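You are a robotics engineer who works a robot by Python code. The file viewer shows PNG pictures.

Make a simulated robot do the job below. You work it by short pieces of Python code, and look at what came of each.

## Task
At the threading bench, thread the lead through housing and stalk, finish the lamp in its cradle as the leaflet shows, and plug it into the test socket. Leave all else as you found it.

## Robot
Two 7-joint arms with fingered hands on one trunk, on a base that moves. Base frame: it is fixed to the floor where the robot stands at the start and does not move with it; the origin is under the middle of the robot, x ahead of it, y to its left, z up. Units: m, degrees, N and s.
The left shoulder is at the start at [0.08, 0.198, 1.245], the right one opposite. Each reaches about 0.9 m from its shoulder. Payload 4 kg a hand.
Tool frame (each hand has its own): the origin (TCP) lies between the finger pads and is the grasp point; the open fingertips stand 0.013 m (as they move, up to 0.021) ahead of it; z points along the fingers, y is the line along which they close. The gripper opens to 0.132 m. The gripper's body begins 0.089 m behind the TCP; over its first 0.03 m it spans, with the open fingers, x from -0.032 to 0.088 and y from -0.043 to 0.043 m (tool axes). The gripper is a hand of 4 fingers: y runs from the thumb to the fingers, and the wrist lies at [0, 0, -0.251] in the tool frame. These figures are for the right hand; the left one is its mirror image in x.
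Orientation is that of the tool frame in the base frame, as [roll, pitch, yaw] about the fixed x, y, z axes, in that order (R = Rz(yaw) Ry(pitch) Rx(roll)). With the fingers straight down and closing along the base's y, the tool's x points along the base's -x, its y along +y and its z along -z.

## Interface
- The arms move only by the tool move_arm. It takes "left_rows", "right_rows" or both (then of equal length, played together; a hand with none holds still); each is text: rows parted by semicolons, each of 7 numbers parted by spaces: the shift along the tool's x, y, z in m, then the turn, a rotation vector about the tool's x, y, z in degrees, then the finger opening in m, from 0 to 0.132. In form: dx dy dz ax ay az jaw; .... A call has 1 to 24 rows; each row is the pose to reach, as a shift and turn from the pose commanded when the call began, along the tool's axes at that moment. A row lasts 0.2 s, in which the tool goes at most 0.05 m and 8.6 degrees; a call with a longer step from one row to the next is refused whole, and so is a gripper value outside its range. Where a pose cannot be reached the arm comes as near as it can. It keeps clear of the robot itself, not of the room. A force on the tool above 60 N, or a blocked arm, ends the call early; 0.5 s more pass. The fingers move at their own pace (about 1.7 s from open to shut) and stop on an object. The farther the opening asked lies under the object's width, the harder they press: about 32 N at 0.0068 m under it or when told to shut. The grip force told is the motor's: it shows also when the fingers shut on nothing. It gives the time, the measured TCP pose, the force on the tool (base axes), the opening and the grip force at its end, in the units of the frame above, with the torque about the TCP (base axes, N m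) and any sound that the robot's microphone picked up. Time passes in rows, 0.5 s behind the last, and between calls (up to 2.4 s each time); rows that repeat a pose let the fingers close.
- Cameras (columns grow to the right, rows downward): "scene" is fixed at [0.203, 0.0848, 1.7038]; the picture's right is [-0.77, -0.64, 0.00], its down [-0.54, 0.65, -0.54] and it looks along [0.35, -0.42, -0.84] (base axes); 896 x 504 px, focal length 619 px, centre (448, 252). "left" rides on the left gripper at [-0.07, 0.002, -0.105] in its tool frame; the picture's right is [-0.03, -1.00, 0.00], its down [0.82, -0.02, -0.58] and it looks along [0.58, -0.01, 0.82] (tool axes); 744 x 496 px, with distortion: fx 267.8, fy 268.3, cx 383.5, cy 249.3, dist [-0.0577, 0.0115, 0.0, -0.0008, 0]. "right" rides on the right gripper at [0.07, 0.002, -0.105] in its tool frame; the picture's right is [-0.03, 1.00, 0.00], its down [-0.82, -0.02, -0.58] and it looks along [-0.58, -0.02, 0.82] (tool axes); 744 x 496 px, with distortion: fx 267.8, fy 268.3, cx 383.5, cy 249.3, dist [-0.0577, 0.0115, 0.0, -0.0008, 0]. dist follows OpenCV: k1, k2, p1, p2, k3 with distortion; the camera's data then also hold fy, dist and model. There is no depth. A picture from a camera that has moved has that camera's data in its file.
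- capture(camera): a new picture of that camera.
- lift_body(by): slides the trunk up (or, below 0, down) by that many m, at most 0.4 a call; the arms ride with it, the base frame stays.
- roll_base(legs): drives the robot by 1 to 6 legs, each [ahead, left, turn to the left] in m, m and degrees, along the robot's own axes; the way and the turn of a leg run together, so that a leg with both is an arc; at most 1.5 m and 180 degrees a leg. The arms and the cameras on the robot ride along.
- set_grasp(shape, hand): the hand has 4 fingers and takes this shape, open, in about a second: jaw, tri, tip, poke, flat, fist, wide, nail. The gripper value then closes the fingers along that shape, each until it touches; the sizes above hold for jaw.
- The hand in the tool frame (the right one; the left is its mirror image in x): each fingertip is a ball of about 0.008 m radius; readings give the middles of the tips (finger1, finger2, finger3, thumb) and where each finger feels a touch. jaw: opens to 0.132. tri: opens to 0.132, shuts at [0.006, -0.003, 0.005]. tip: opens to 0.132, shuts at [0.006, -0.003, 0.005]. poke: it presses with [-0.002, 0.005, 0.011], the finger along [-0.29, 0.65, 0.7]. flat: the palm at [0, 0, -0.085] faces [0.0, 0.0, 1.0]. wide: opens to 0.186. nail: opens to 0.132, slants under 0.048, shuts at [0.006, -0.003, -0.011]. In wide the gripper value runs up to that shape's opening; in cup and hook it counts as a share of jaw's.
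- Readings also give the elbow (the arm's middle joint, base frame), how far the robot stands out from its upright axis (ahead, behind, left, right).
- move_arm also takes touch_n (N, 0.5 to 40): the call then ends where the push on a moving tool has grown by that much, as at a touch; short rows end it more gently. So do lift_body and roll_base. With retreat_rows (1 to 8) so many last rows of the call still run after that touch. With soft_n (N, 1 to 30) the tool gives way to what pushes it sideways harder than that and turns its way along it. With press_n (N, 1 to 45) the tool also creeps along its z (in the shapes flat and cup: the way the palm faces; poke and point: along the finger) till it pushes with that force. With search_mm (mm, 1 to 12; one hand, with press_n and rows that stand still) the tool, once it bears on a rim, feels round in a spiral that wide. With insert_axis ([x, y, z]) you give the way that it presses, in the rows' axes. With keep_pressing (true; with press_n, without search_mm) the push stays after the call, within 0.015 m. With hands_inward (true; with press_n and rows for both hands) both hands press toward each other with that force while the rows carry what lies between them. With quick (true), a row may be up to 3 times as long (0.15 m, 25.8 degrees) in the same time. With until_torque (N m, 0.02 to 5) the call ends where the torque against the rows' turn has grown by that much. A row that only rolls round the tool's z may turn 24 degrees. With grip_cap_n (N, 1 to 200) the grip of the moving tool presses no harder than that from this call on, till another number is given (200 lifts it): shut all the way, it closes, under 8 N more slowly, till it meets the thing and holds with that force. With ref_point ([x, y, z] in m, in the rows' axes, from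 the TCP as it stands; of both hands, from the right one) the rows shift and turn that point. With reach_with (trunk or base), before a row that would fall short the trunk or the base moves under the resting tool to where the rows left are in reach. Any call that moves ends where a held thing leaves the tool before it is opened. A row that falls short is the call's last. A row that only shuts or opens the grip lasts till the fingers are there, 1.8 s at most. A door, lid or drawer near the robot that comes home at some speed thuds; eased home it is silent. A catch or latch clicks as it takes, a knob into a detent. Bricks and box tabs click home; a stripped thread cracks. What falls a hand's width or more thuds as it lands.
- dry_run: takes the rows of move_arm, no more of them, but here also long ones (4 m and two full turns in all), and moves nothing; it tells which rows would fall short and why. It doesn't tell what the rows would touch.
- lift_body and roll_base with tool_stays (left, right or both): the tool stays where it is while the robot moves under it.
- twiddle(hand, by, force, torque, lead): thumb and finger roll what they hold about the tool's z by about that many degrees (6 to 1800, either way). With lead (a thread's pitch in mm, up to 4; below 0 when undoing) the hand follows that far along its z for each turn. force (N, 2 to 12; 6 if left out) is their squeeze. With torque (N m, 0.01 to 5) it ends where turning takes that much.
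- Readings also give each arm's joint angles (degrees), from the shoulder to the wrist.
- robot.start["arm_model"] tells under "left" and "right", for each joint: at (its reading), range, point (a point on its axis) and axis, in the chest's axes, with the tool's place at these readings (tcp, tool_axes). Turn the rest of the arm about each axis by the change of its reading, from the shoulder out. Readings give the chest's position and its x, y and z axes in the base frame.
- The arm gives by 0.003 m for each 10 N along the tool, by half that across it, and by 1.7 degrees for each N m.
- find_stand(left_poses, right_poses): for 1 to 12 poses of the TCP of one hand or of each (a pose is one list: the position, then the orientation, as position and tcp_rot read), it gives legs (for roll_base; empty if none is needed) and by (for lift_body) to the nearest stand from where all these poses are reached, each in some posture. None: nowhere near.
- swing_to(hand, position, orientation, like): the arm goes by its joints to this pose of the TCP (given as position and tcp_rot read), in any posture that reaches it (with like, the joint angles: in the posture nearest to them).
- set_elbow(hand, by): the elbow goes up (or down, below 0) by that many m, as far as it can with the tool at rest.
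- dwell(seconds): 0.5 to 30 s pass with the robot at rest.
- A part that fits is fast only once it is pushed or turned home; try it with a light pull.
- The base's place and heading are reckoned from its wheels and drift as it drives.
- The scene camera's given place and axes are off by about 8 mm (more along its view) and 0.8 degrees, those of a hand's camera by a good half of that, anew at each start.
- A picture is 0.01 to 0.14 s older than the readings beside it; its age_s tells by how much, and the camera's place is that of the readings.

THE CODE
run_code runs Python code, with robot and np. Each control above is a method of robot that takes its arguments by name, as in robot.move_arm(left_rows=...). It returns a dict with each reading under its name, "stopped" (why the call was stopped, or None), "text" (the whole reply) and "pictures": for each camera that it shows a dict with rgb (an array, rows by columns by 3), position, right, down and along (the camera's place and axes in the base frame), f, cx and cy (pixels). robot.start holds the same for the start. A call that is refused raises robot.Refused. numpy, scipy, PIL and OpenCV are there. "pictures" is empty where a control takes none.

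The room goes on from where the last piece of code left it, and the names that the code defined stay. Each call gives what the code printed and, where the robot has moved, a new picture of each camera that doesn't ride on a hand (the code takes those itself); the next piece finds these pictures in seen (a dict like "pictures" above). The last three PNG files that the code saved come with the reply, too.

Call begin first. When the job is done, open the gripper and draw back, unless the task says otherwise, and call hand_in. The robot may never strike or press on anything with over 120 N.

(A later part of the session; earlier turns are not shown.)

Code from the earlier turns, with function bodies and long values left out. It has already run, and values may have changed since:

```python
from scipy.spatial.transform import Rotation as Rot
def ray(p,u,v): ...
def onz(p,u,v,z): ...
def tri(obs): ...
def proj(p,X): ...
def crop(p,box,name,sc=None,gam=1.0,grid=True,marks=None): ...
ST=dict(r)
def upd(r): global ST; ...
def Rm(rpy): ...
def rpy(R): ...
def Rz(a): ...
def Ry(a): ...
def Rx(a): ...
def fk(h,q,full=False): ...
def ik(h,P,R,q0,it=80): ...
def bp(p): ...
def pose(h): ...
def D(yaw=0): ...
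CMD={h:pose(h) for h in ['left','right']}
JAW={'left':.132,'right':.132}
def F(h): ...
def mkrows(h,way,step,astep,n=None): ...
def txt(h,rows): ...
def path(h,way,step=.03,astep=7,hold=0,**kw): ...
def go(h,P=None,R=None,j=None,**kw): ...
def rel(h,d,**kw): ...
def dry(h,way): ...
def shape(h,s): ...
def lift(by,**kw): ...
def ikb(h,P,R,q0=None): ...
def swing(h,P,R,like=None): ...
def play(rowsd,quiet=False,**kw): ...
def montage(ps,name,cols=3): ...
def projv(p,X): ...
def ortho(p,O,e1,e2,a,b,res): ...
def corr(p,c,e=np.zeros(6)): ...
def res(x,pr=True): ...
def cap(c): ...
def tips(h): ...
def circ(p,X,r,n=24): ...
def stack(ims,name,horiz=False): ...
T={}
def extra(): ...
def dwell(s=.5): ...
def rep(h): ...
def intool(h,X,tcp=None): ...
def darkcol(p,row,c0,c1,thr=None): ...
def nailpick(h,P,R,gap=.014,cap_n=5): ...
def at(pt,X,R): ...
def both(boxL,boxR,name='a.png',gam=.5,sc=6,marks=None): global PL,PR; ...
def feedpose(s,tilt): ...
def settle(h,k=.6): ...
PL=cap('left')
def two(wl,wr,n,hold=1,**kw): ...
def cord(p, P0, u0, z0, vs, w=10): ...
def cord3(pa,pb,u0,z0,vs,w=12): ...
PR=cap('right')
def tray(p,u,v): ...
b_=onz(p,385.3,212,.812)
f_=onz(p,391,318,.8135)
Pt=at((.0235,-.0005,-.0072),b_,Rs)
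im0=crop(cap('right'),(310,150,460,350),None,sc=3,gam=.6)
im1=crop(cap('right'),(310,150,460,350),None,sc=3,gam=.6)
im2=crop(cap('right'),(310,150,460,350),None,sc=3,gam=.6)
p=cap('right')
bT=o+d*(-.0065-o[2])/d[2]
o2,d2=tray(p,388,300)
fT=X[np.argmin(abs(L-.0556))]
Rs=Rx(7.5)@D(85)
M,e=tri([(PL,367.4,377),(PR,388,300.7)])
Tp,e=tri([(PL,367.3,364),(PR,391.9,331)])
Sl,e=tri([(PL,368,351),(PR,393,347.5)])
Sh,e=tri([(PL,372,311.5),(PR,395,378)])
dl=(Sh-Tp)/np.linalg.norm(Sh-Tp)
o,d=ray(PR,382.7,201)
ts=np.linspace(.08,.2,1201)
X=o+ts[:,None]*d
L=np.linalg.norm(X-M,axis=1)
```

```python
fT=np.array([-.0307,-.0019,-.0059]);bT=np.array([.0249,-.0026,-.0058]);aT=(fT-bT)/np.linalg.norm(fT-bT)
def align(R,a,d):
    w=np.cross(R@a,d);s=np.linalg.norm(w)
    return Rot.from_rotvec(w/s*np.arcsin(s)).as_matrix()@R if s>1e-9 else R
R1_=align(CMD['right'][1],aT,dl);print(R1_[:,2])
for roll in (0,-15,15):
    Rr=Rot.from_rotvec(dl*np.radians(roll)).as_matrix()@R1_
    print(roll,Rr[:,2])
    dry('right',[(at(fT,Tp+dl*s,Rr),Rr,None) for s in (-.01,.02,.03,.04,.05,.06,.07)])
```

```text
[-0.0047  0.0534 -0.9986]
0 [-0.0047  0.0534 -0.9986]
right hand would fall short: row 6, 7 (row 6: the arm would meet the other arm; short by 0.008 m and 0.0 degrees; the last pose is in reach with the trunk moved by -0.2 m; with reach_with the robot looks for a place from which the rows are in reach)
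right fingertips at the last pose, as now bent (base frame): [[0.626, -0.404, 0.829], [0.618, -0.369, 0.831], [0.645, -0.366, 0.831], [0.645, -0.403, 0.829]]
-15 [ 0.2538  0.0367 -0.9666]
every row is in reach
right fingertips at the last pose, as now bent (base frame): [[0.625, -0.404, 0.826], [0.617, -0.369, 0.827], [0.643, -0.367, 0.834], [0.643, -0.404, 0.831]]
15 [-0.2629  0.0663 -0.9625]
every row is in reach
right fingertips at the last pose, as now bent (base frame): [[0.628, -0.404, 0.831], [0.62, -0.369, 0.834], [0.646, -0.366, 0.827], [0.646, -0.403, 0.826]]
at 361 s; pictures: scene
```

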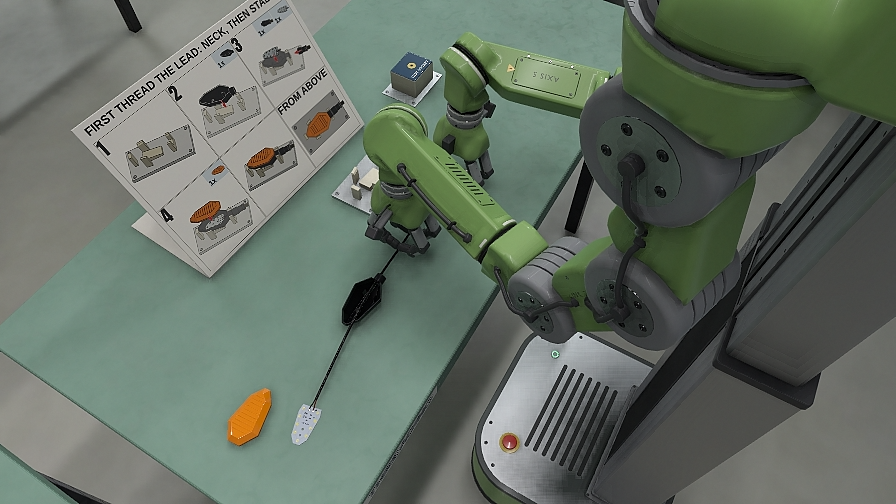

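```python
Pm,Rm0=PR['tcp'];dP=CMD['right'][0]-Pm
go('right',at(fT,Tp-dl*.008,R1_)+dP,R1_,step=.003,astep=2,hold=2,quiet=True);dwell();rep('right')
both((340,330,400,400),(360,280,420,350),sc=11,gam=.55)
```

```text
right P [ 0.5514 -0.5678  0.8143] z [-0.008  0.058 -0.998] y [-0.997  0.071  0.012] F [0.2 0.4 0.3] T [ 0.02 -0.03 -0.02] gap 0.0063 gf 13.8 q [-19, -17, 39, 72, 145, 115, -14]
at 363 s; pictures: scene, a.png
```

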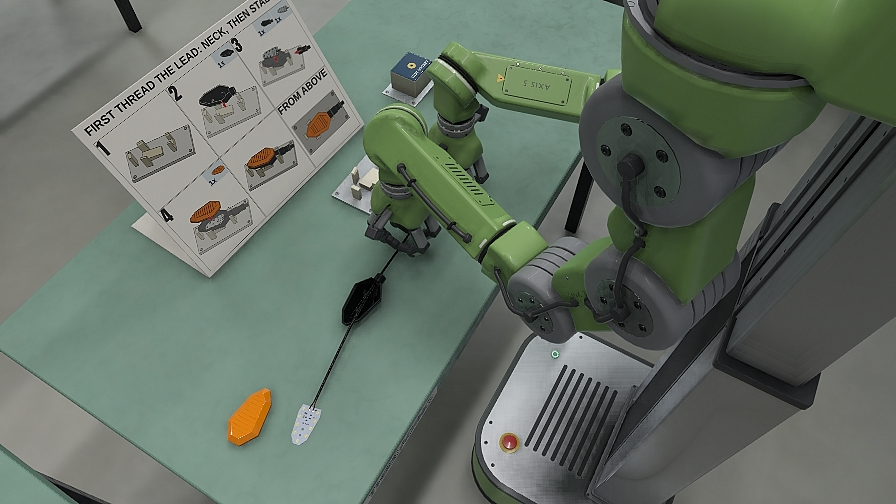

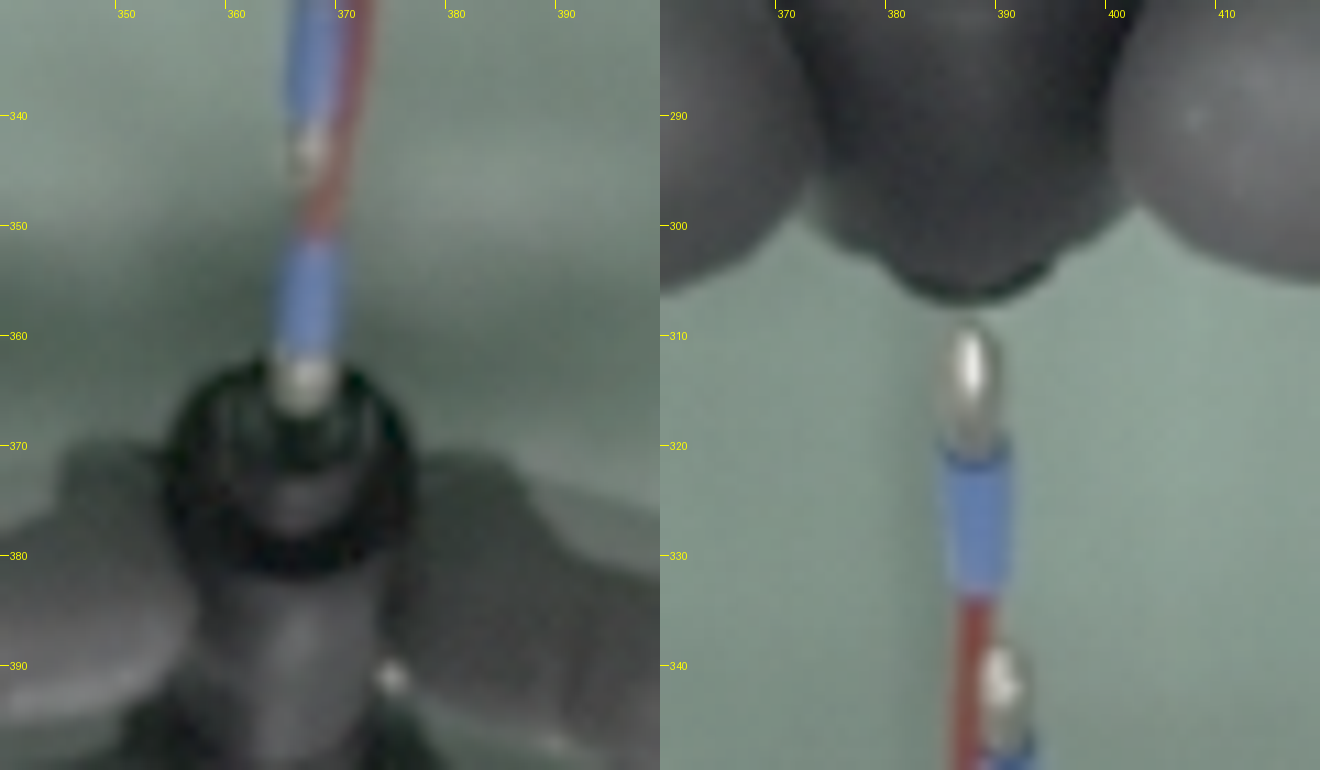

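```python
M,e=tri([(PL,366.4,368.2),(PR,387.5,300.7)]);Tp,e_=tri([(PL,367.1,364),(PR,387.7,312.3)])
dv=Tp-M;lat=dv-dl*(dv@dl);print(M,Tp,dv,lat)
rel('right',lat,quiet=True,hold=1)
rel('right',dl*.012,step=.0015,hold=2,quiet=True)
both((340,310,400,390),(360,280,420,360),'a.png',sc=9,gam=.55)
rel('right',dl*.016,step=.002,hold=2)
both((340,290,400,370),(360,280,420,360),'b.png',sc=9,gam=.55)
```

```text
[ 0.5553 -0.5361  0.8221] [ 0.5559 -0.5284  0.8234] [0.0006 0.0077 0.0013] [ 0.0002 -0.0001  0.0009]
right P [ 0.5529 -0.5399  0.8168] z [-0.008  0.058 -0.998] y [-0.997  0.071  0.012] F [-0.9 -0.  -0.8] T [-0.01 -0.03  0.02] gap 0.0063 gf 14.4 q [-24, -15, 38, 71, 145, 115, -10]
  > right_touch: [[0.0181, 0.0023, -0.0054], [-0.0205, 0.0072, -0.0059], [-0.0164, -0.0098, -0.0055], [0.02, -0.0051, -0.0057]]
at 369 s; pictures: scene, a.png, b.png
```

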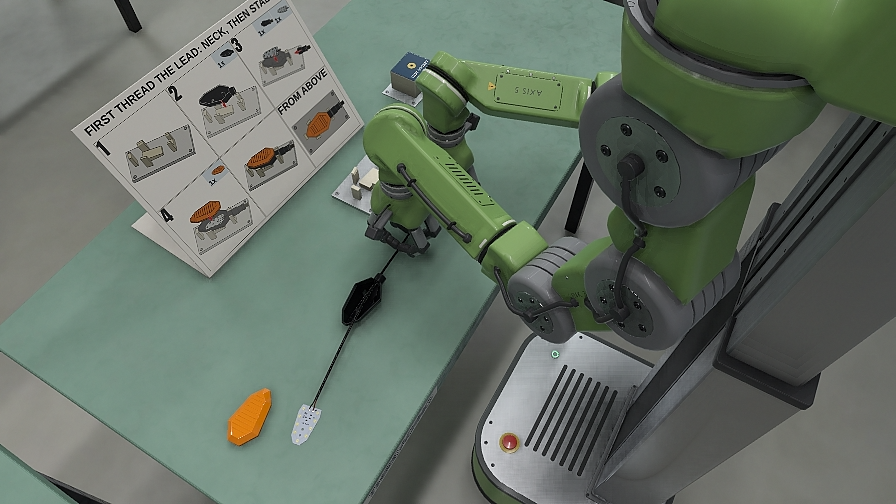

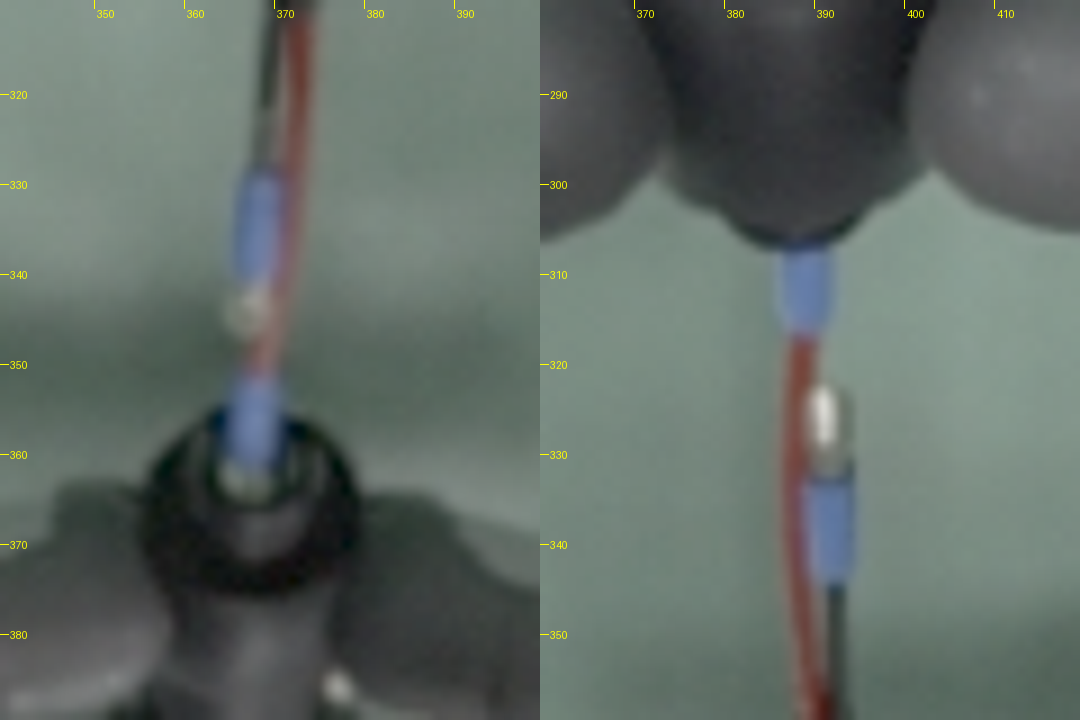

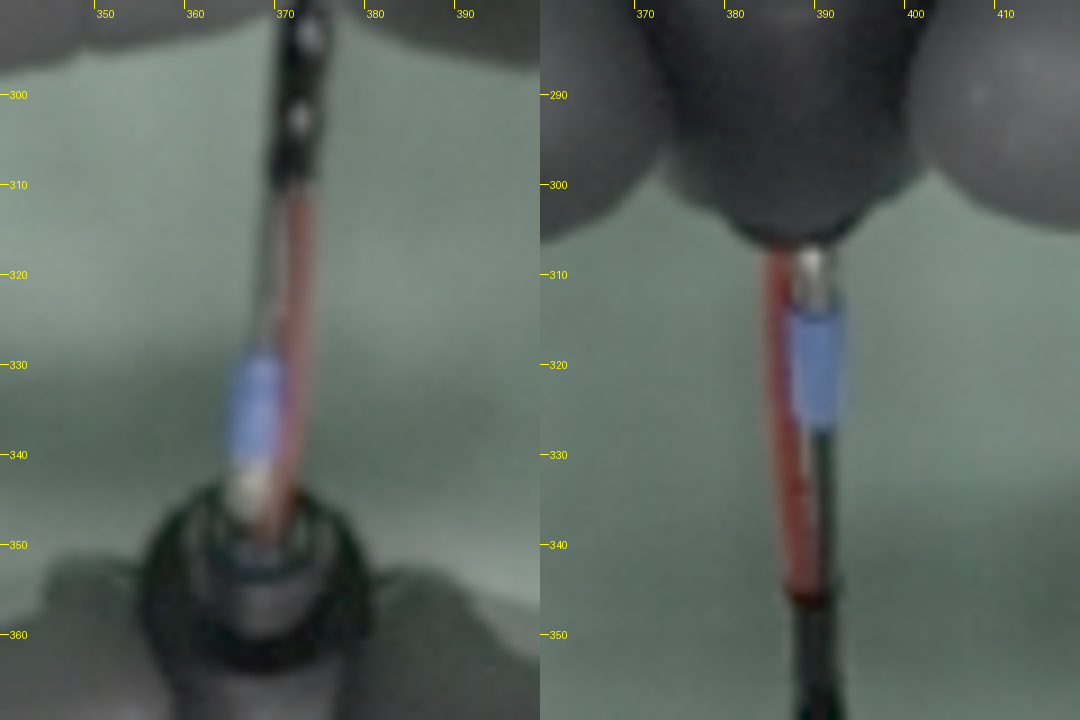

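```python
rel('right',dl*.016,step=.002,hold=1,quiet=True)
both((330,250,420,370),(345,170,435,370),'a.png',sc=4,gam=.55)
M0=CMD['right'][0]+CMD['right'][1]@fT
Rr=Rot.from_rotvec(dl*np.radians(16)).as_matrix()@CMD['right'][1]
way=[(at(fT,M0+dl*.008,Rr),Rr,None),(at(fT,M0+dl*.031,Rr),Rr,None)]
dry('right',way)
path('right',way,step=.002,astep=1.5,hold=2)
both((330,250,420,420),(345,130,435,370),'b.png',sc=4,gam=.55)
```

```text
every row is in reach
right fingertips at the last pose, as now bent (base frame): [[0.63, -0.407, 0.832], [0.621, -0.372, 0.835], [0.647, -0.369, 0.827], [0.647, -0.406, 0.826]]
right P [ 0.5549 -0.4933  0.8205] z [-0.28   0.068 -0.958] y [-0.958  0.051  0.284] F [-0.1 -0.4 -0.4] T [-0.01  0.05 -0.02] gap 0.0065 gf 13.9 q [-25, 4, 34, 51, 145, 128, -16]
  > right_touch: [[0.0169, 0.0019, -0.0059], [-0.0203, 0.0072, -0.0056], [-0.0169, -0.0096, -0.006], [0.0197, -0.0053, -0.0062]]
at 378 s; pictures: scene, a.png, b.png
```

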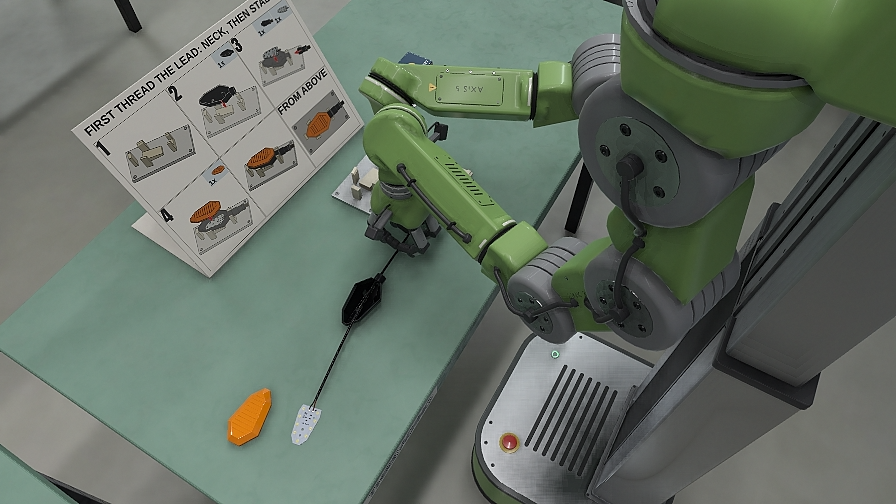

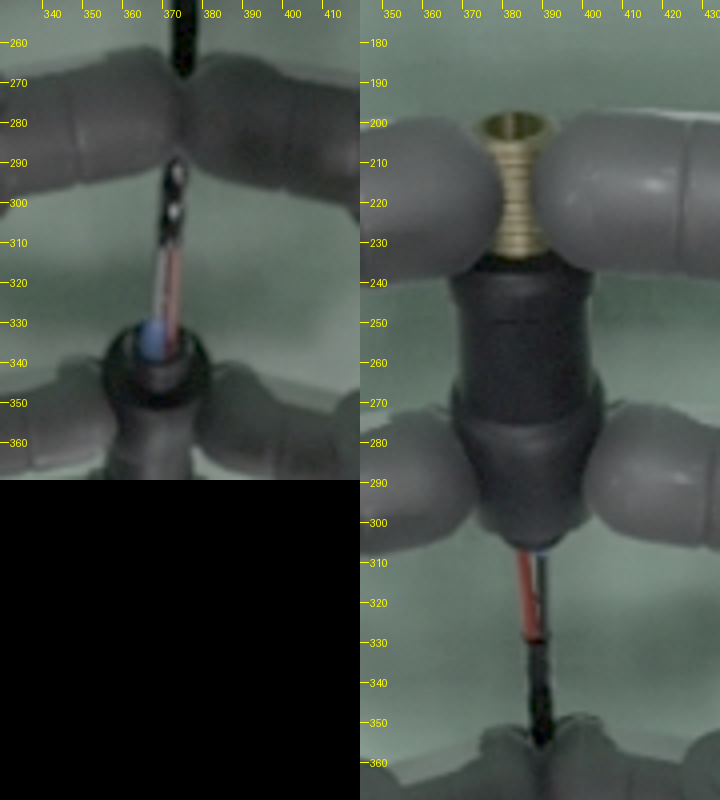

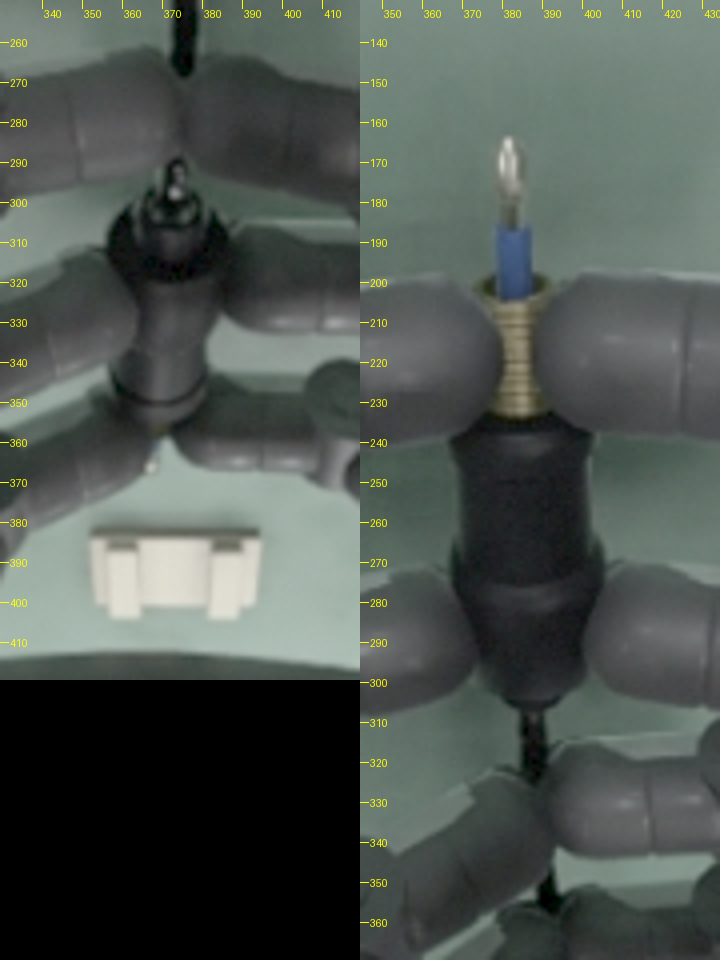

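```python
go('left',j=.018,hold=2,quiet=True)
rel('left',(0,.005,.04),step=.006,quiet=True)
go('left',(.559,-.30,.875),Rx(-7)@D(90),step=.015,quiet=True)
shape('left','jaw');go('left',j=.075,quiet=True)
M0=CMD['right'][0]+CMD['right'][1]@fT;print(M0)
Rr=align(D(90),aT,np.array([0,1,0.]))
go('right',at(fT,(.5585,-.44,.8235),Rr),Rr,step=.003,astep=2,hold=1,quiet=True)
both((250,100,500,420),(260,0,510,460),'a.png',sc=2,gam=.55)
go('right',at(fT,(.5595,-.385,.8225),Rr),Rr,step=.003,astep=2,hold=1)
both((250,100,500,420),(260,0,510,460),'b.png',sc=2,gam=.55)
```

```text
[ 0.5599 -0.4624  0.8274]
right P [ 0.5572 -0.4154  0.8163] z [ 0.003 -0.    -1.   ] y [-1.     0.012 -0.003] F [-0.4 -0.1 -1.1] T [ 0.02 -0.02  0.03] gap 0.0062 gf 14.1 q [-40, 3, 31, 58, 143, 112, 4]
  > right_touch: [[0.0178, 0.0012, -0.0061], [-0.0197, 0.0072, -0.0059], [-0.0169, -0.0105, -0.0054], [0.0196, -0.0048, -0.0061]]
at 393 s; pictures: scene, a.png, b.png
```

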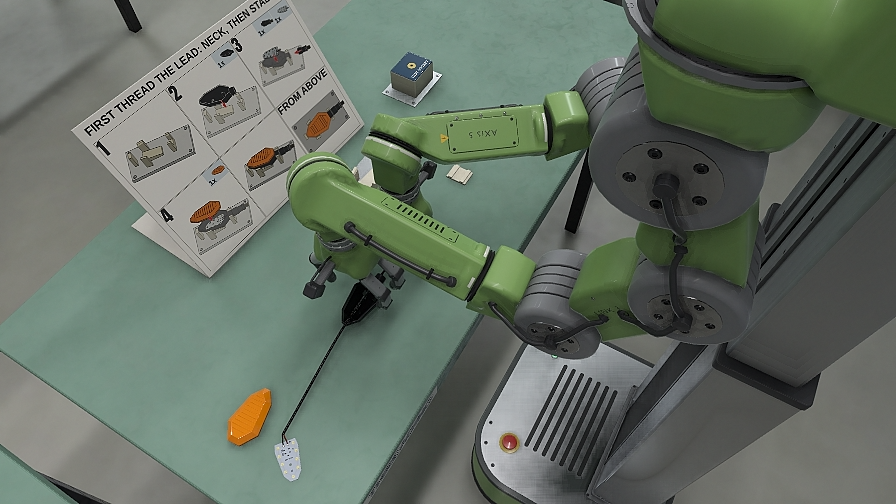

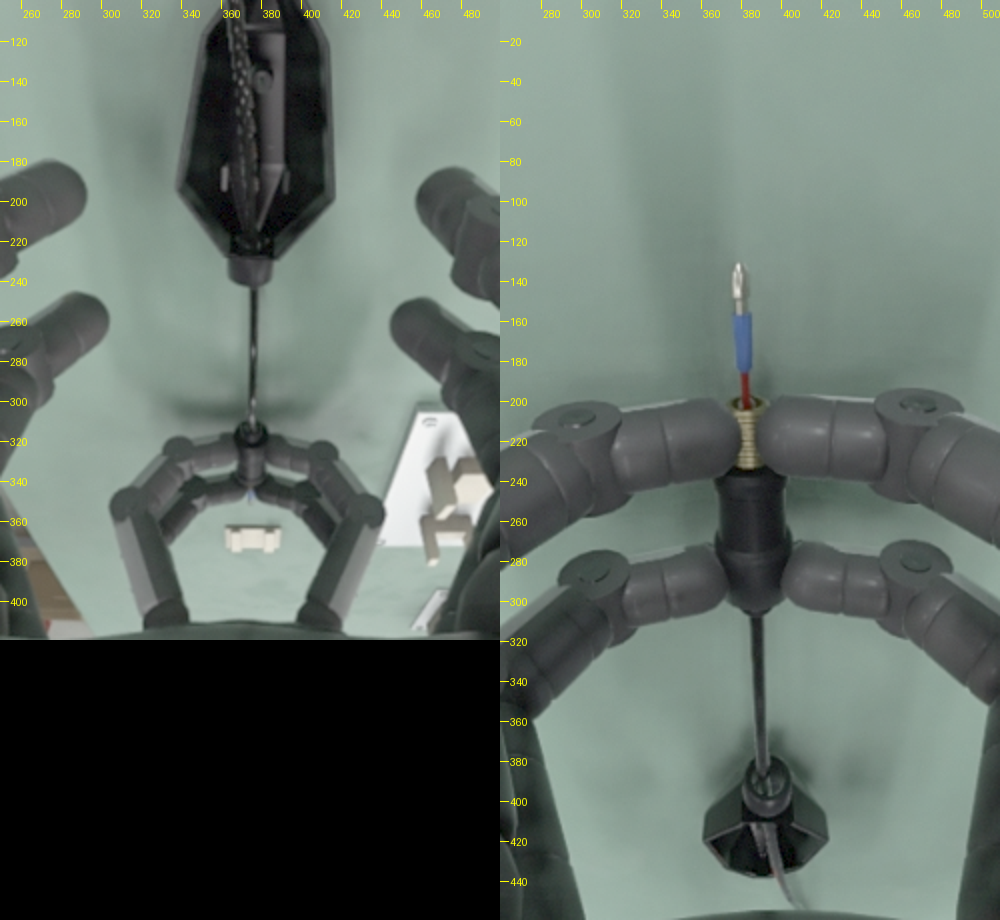

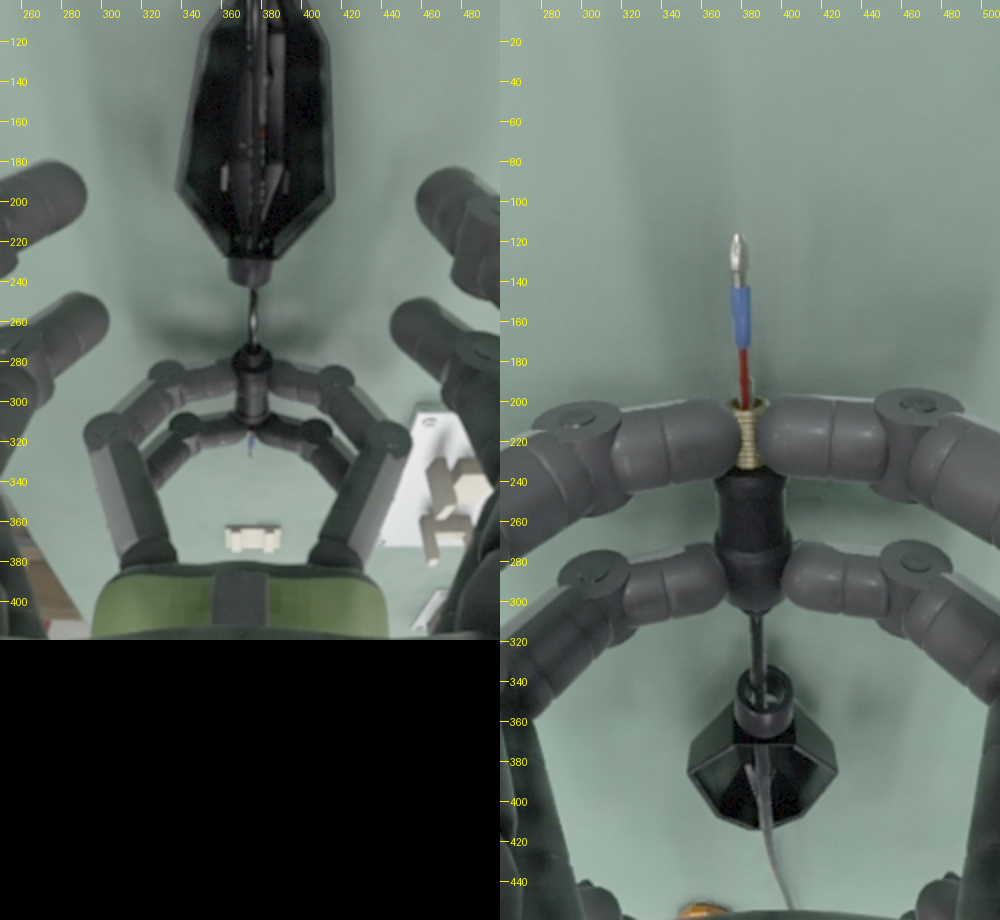

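```python
settle('left');p=cap('left')
crop(p,(300,40,460,260),'a.png',sc=5,gam=.5,marks=[(.5595+.0255,-.306,.827),(.5595-.0255,-.306,.827)])
S=cap('scene');crop(S,(240,380,340,500),'b.png',sc=6)
print(onz(p,337,193.5,.827),onz(p,417.3,197.5,.827))
```

```text
[ 0.5348 -0.3036  0.827 ] [ 0.5855 -0.3053  0.827 ]
at 394 s; pictures: scene, a.png, b.png
```

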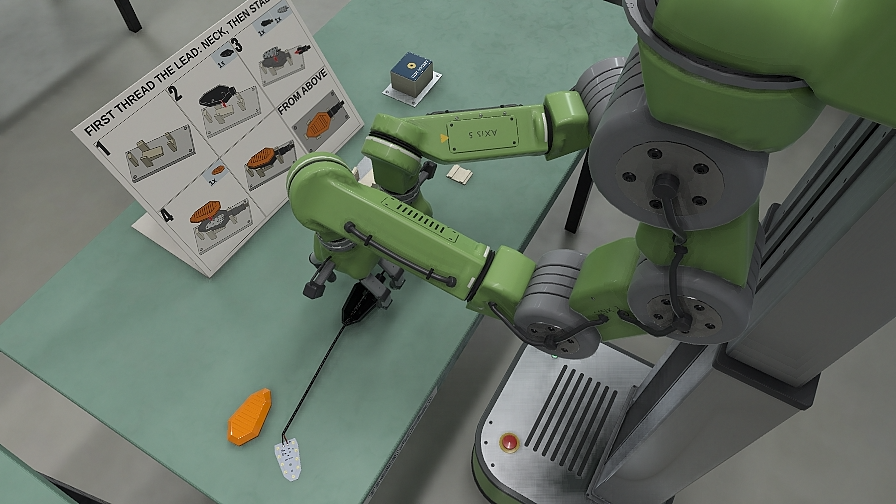

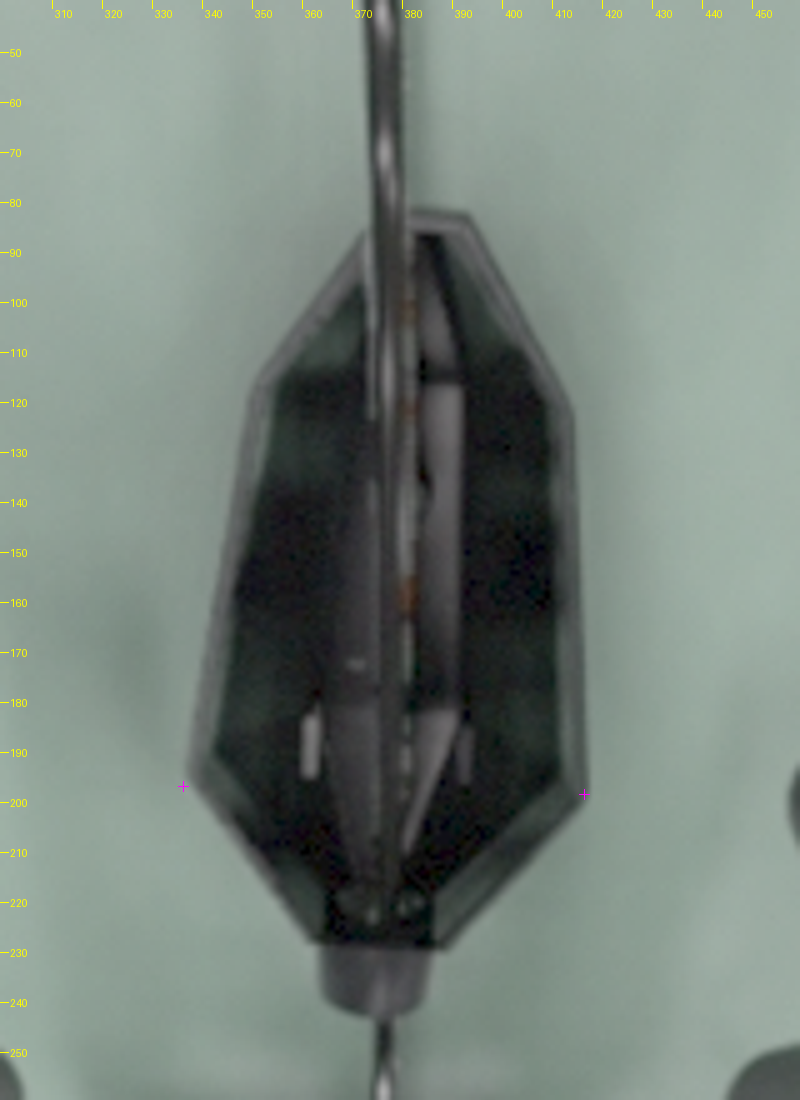

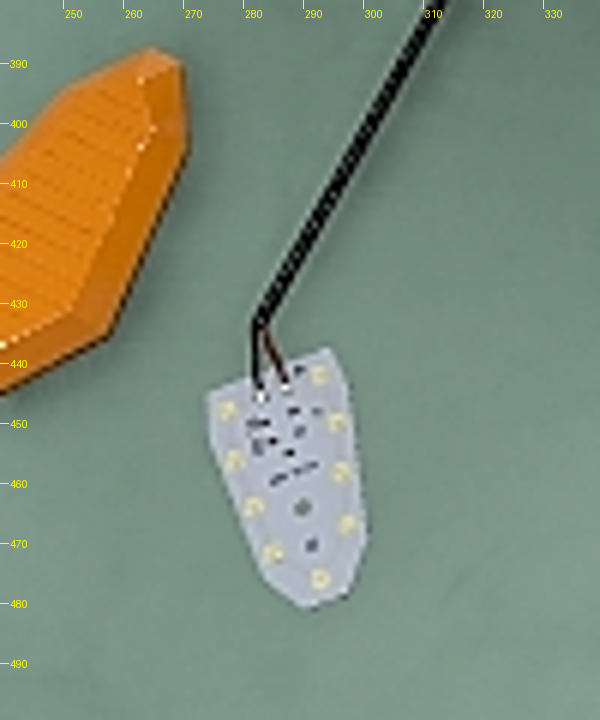

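```python
Rh=Rz(-1.9)@Rx(-7)@D(90)
go('left',(.5600,-.302,.85),Rh,step=.008,hold=1,quiet=True);settle('left')
go('left',(.5600,-.3045,.8272),Rh,step=.005,hold=1,quiet=True);settle('left');rep('left')
go('left',j=.056,quiet=True)
go('left',j=0.0,hold=4,grip_cap_n=9);print(ST['left_fingertips'])
both((280,60,470,330),(290,100,480,440),sc=3,gam=.5)
```

```text
left P [ 0.5594 -0.3049  0.8274] z [-0.005 -0.122 -0.993] y [-1.     0.03   0.002] F [-0.3  0.2 -0.3] T [0.   0.02 0.01] gap 0.0755 gf 0.1 q [5, -18, 36, 80, 145, 122, -48]
left P [ 0.5594 -0.3049  0.8273] z [-0.005 -0.122 -0.993] y [-1.     0.03   0.002] F [ 0.2 -0.8  0.6] T [-0.01 -0.01  0.  ] gap 0.0364 gf 7.0 q [5, -18, 36, 80, 145, 122, -48]
  > left_touch: [[-0.0166, 0.023, 0.0038], [0.0154, 0.0171, 0.0047], [0.0149, -0.0155, 0.0049], [-0.0173, -0.0221, 0.0045]]
  > right_touch: [[0.0181, 0.0026, -0.0061], [-0.0194, 0.0071, -0.0063], [-0.0168, -0.0097, -0.0067], [0.02, -0.0036, -0.0056]]
[[-0.018, 0.0278, 0.0051], [0.0183, 0.0216, 0.0052], [0.0178, -0.0217, 0.005], [-0.0193, -0.0277, 0.0047]]
at 402 s; pictures: scene, a.png
```

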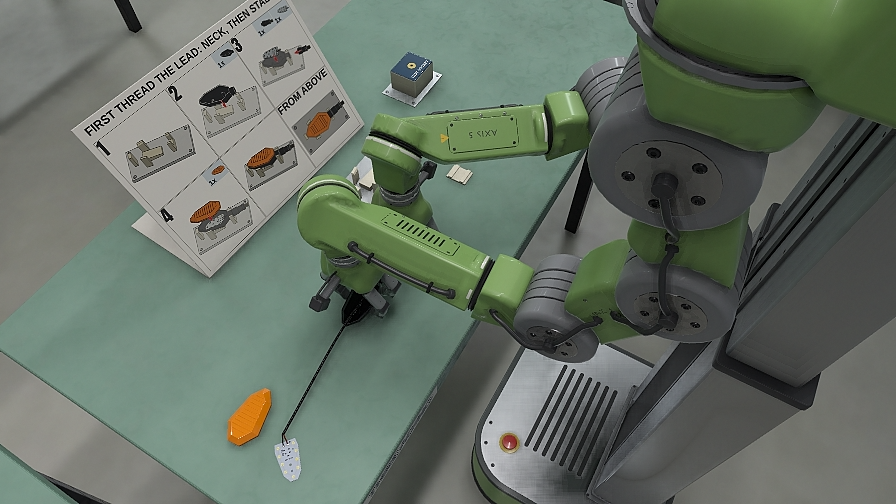

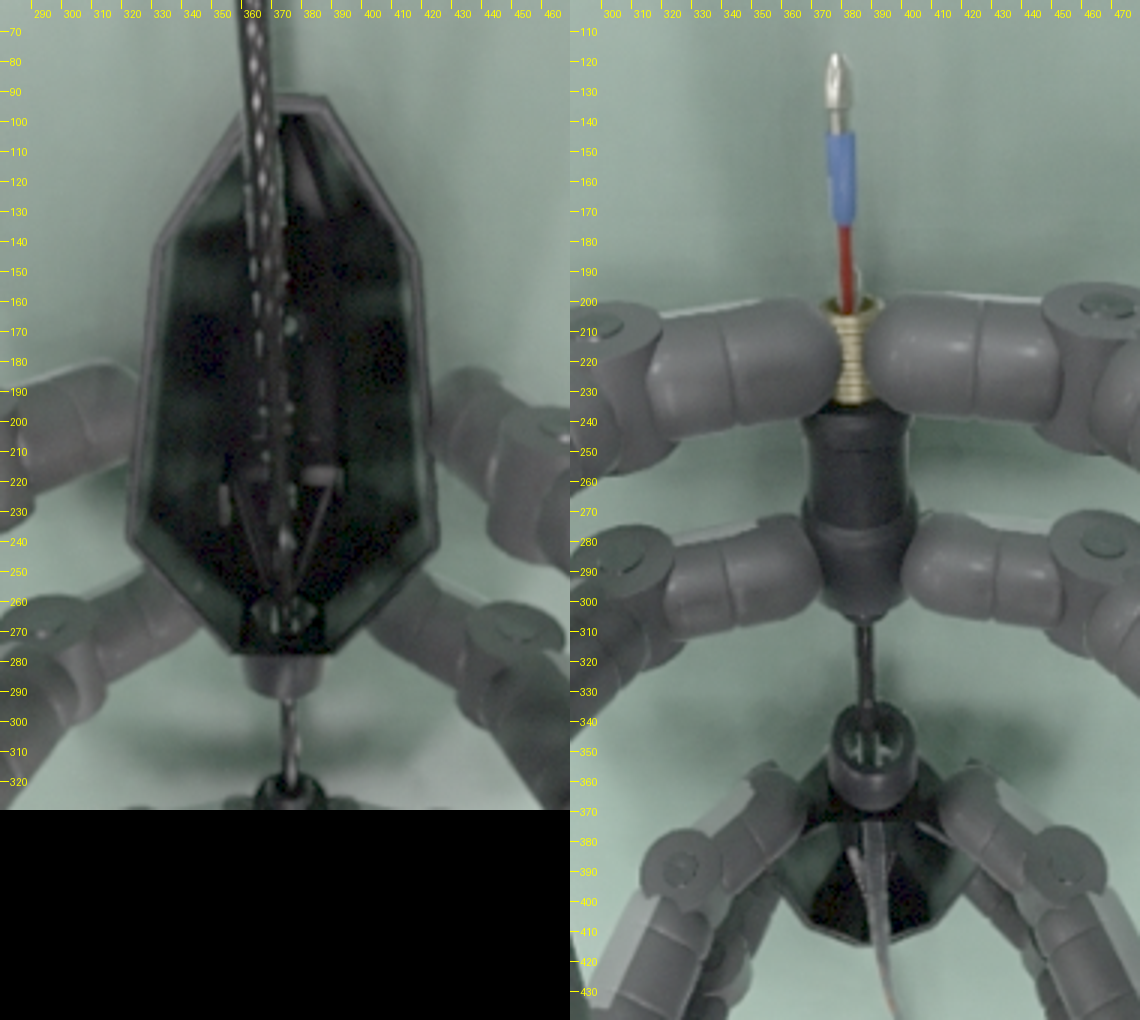

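```python
settle('left');settle('right')
rel('right',(.004,0,0),step=.002,quiet=True)
PLc,RLc=CMD['left'];relP=RLc.T@(CMD['right'][0]-PLc);relR=RLc.T@CMD['right'][1]
def carry(P,R,step=.008,astep=1.5,**kw):
    rl=mkrows('left',[(P,R,None)],step,astep)
    rr=[(p+r@relP,r@relR,JAW['right']) for p,r,j in rl]
    return play({'left':rl+[rl[-1]],'right':rr+[rr[-1]]},**kw)
carry((.562,-.32,.845),Rh,step=.004,quiet=True)
carry((.58,-.39,.872),Rx(-3)@D(90))
both((280,0,470,330),(290,60,480,440),sc=2,gam=.5)
```

```text
left P [ 0.5802 -0.3897  0.8729] z [ 0.007 -0.054 -0.999] y [-1.     0.005 -0.007] F [ 0.6 -0.4  0.2] T [-0.01  0.01  0.01] gap 0.0364 gf 5.8 q [-11, -14, 40, 80, 136, 131, -36]
right P [ 0.5857 -0.4983  0.8533] z [ 0.004  0.068 -0.998] y [-1.    -0.015 -0.005] F [ 0.  -0.4 -0.3] T [ 0.01 -0.03 -0.01] gap 0.0064 gf 13.7 q [-27, -7, 40, 66, 142, 120, -15]
  > left_touch: [[-0.0171, 0.0228, 0.0055], [0.0151, 0.0172, 0.0049], [0.0161, -0.016, 0.0045], [-0.018, -0.0226, 0.0049]]
  > right_touch: [[0.0172, 0.0019, -0.0059], [-0.0196, 0.0067, -0.0057], [-0.017, -0.0099, -0.0062], [0.0197, -0.0049, -0.0064]]
at 408 s; pictures: scene, a.png
```

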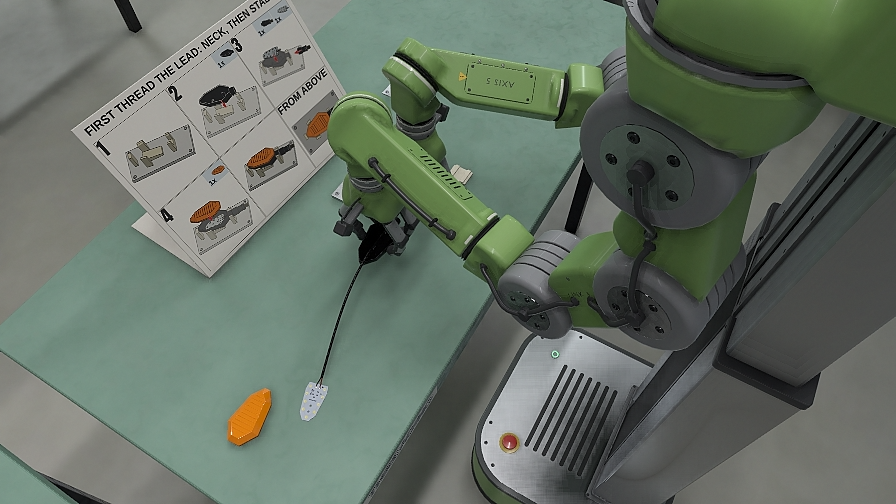

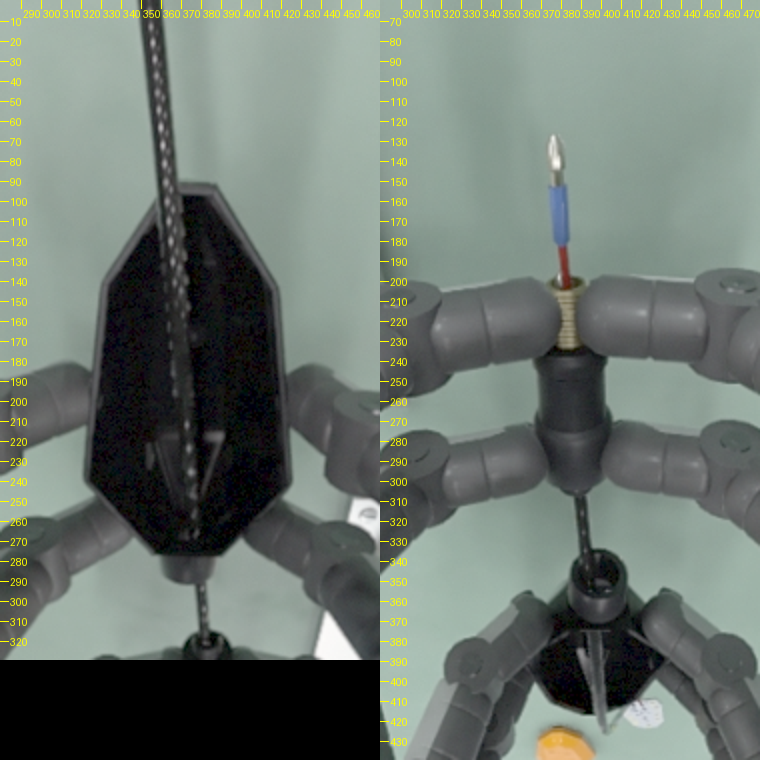

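```python
carry((.62,-.45,.877),D(90),quiet=True)
carry((.6905,-.535,.877),D(90))
dwell()
both((270,20,480,340),(280,60,490,460),sc=3,gam=.6,marks=[T[k][0] for k in ['nose post outer far','nose post outer near','far post outer R','far post outer L','near post outer R','near post outer L','fork near outer R','fork far outer R','screw nearL','screw farL','screw nearR','screw farR']])
```

```text
left P [ 0.6907 -0.5361  0.878 ] z [ 0.003 -0.002 -1.   ] y [-1.     0.005 -0.003] F [ 1.   0.6 -0.4] T [0.   0.02 0.01] gap 0.037 gf 6.5 q [-26, 24, 21, 50, 140, 117, -14]
right P [ 0.6958 -0.6412  0.8521] z [-0.     0.124 -0.992] y [-1.    -0.015 -0.002] F [ 0.7  0.1 -0.2] T [-0.01  0.02 -0.03] gap 0.0064 gf 13.6 q [-3, 10, 33, 52, 149, 115, -35]
  > left_touch: [[-0.0165, 0.0234, 0.0046], [0.0154, 0.0167, 0.005], [0.0155, -0.0157, 0.0047], [-0.0169, -0.022, 0.0047]]
  > right_touch: [[0.0169, 0.002, -0.0063], [-0.0197, 0.0072, -0.006], [-0.0171, -0.0098, -0.0057], [0.021, -0.005, -0.0064]]
at 416 s; pictures: scene, a.png
```

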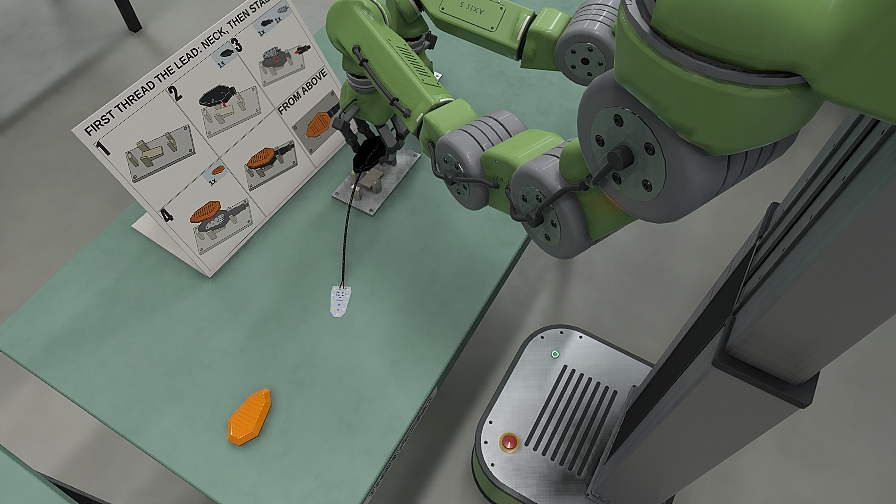

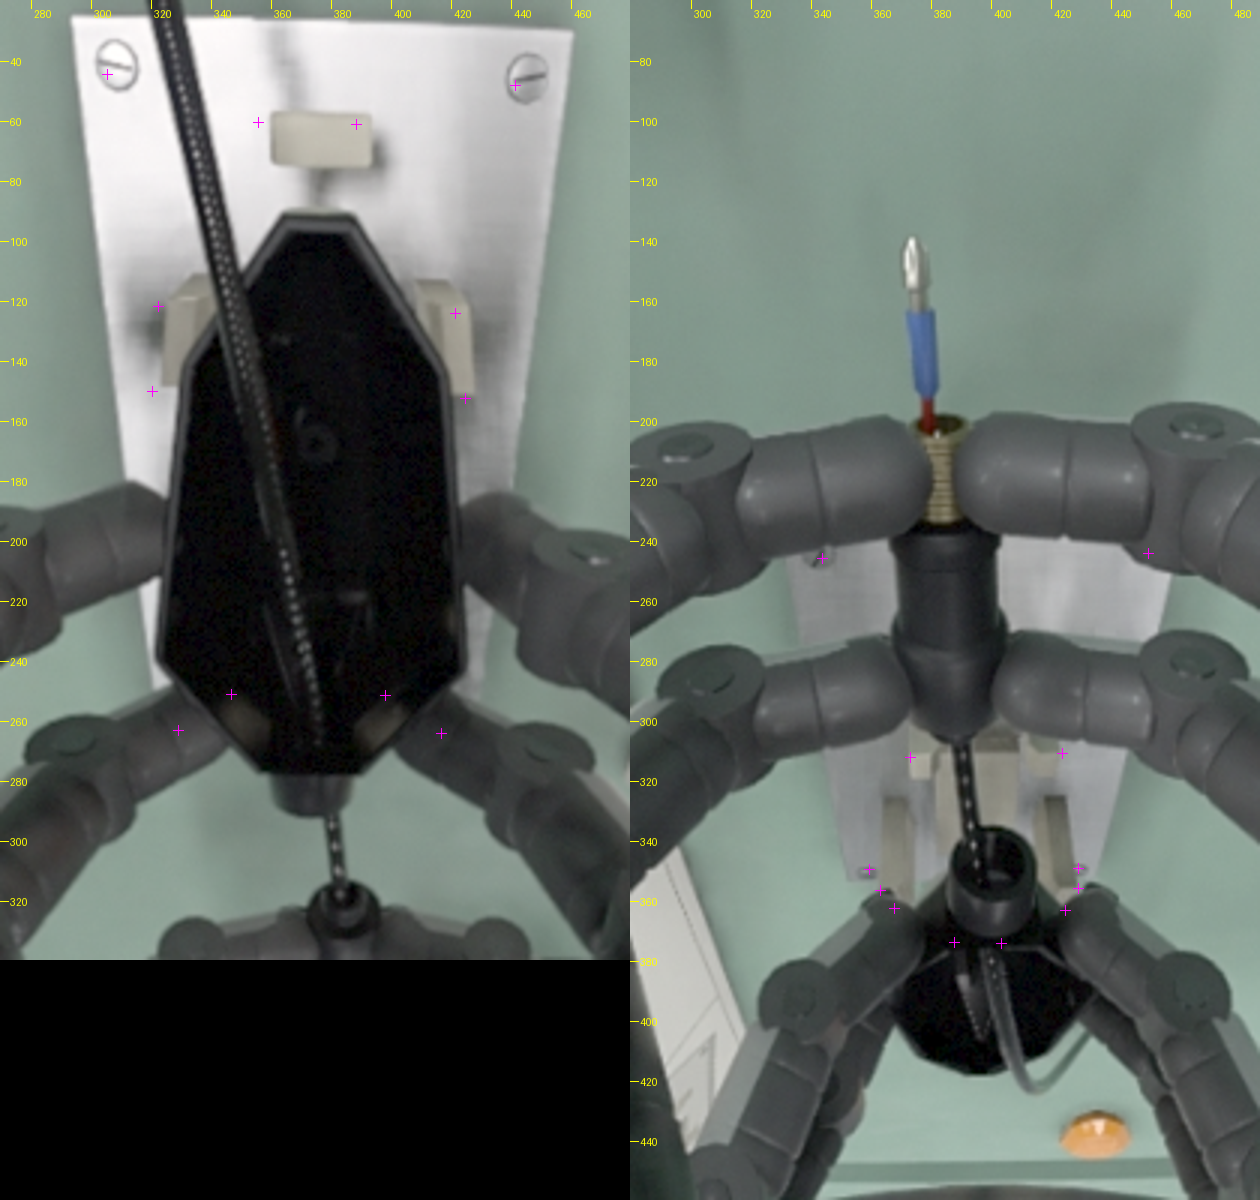

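```python
zr=PL['tcp'][0][2]-.0003
np_=onz(PL,376.7,75,.8378);sa=onz(PL,323.5,148,.8383);sb=onz(PL,427.5,150.5,.8383);s1=onz(PL,308.5,41,.808);s2=onz(PL,445,45.3,.808)
hn=onz(PL,376,90.5,zr);ha=onz(PL,321.5,239.5,zr);hb=onz(PL,425.5,241,zr);hk=onz(PL,373.5,277.5,zr)
print('post',np_,'sides',sa,sb,(sa+sb)/2,'screws',s1,s2,(s1+s2)/2);print('housing',hn,ha,hb,(ha+hb)/2,hk)
```

```text
post [ 0.6931 -0.4685  0.8378] sides [ 0.6646 -0.5027  0.8383] [ 0.7207 -0.5032  0.8383] [ 0.6927 -0.5029  0.8383] screws [ 0.656  -0.4536  0.808 ] [ 0.7299 -0.4543  0.808 ] [ 0.6929 -0.4539  0.808 ]
housing [ 0.6933 -0.4724  0.8776] [ 0.667  -0.5357  0.8776] [ 0.7175 -0.5361  0.8776] [ 0.6922 -0.5359  0.8776] [ 0.692  -0.5597  0.8776]
at 416 s; pictures: none, as the robot has not moved
```

```python
P=CMD['left'][0];dz=P[2]-PL['tcp'][0][2]
carry(P+[0,.003,0],CMD['left'][1],quiet=True)
carry((P[0],P[1]+.003,.853+dz),CMD['left'][1],step=.003,touch_n=4);dwell()
both((290,40,460,320),(310,230,470,440),sc=4,gam=.6)
```

```text
left P [ 0.6913 -0.5331  0.8525] z [ 0.003 -0.002 -1.   ] y [-1.     0.005 -0.003] F [-0.4  0.3 -0.7] T [-0.02 -0.02 -0.03] gap 0.0371 gf 6.6 q [-26, 26, 17, 48, 144, 111, -11]
right P [ 0.6964 -0.6409  0.8269] z [-0.     0.124 -0.992] y [-1.    -0.015 -0.002] F [-0.6 -0.9 -0.3] T [ 0.04 -0.01 -0.03] gap 0.0064 gf 13.3 q [-4, 12, 29, 50, 152, 109, -32]
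  > left_touch: [[-0.0174, 0.0231, 0.0042], [0.0149, 0.0175, 0.0046], [0.0149, -0.0159, 0.0049], [-0.0171, -0.0218, 0.0037]]
  > right_touch: [[0.0169, 0.002, -0.0056], [-0.0194, 0.0064, -0.0054], [-0.0184, -0.0096, -0.0063], [0.0206, -0.0048, -0.0064]]
at 420 s; pictures: scene, a.png
```

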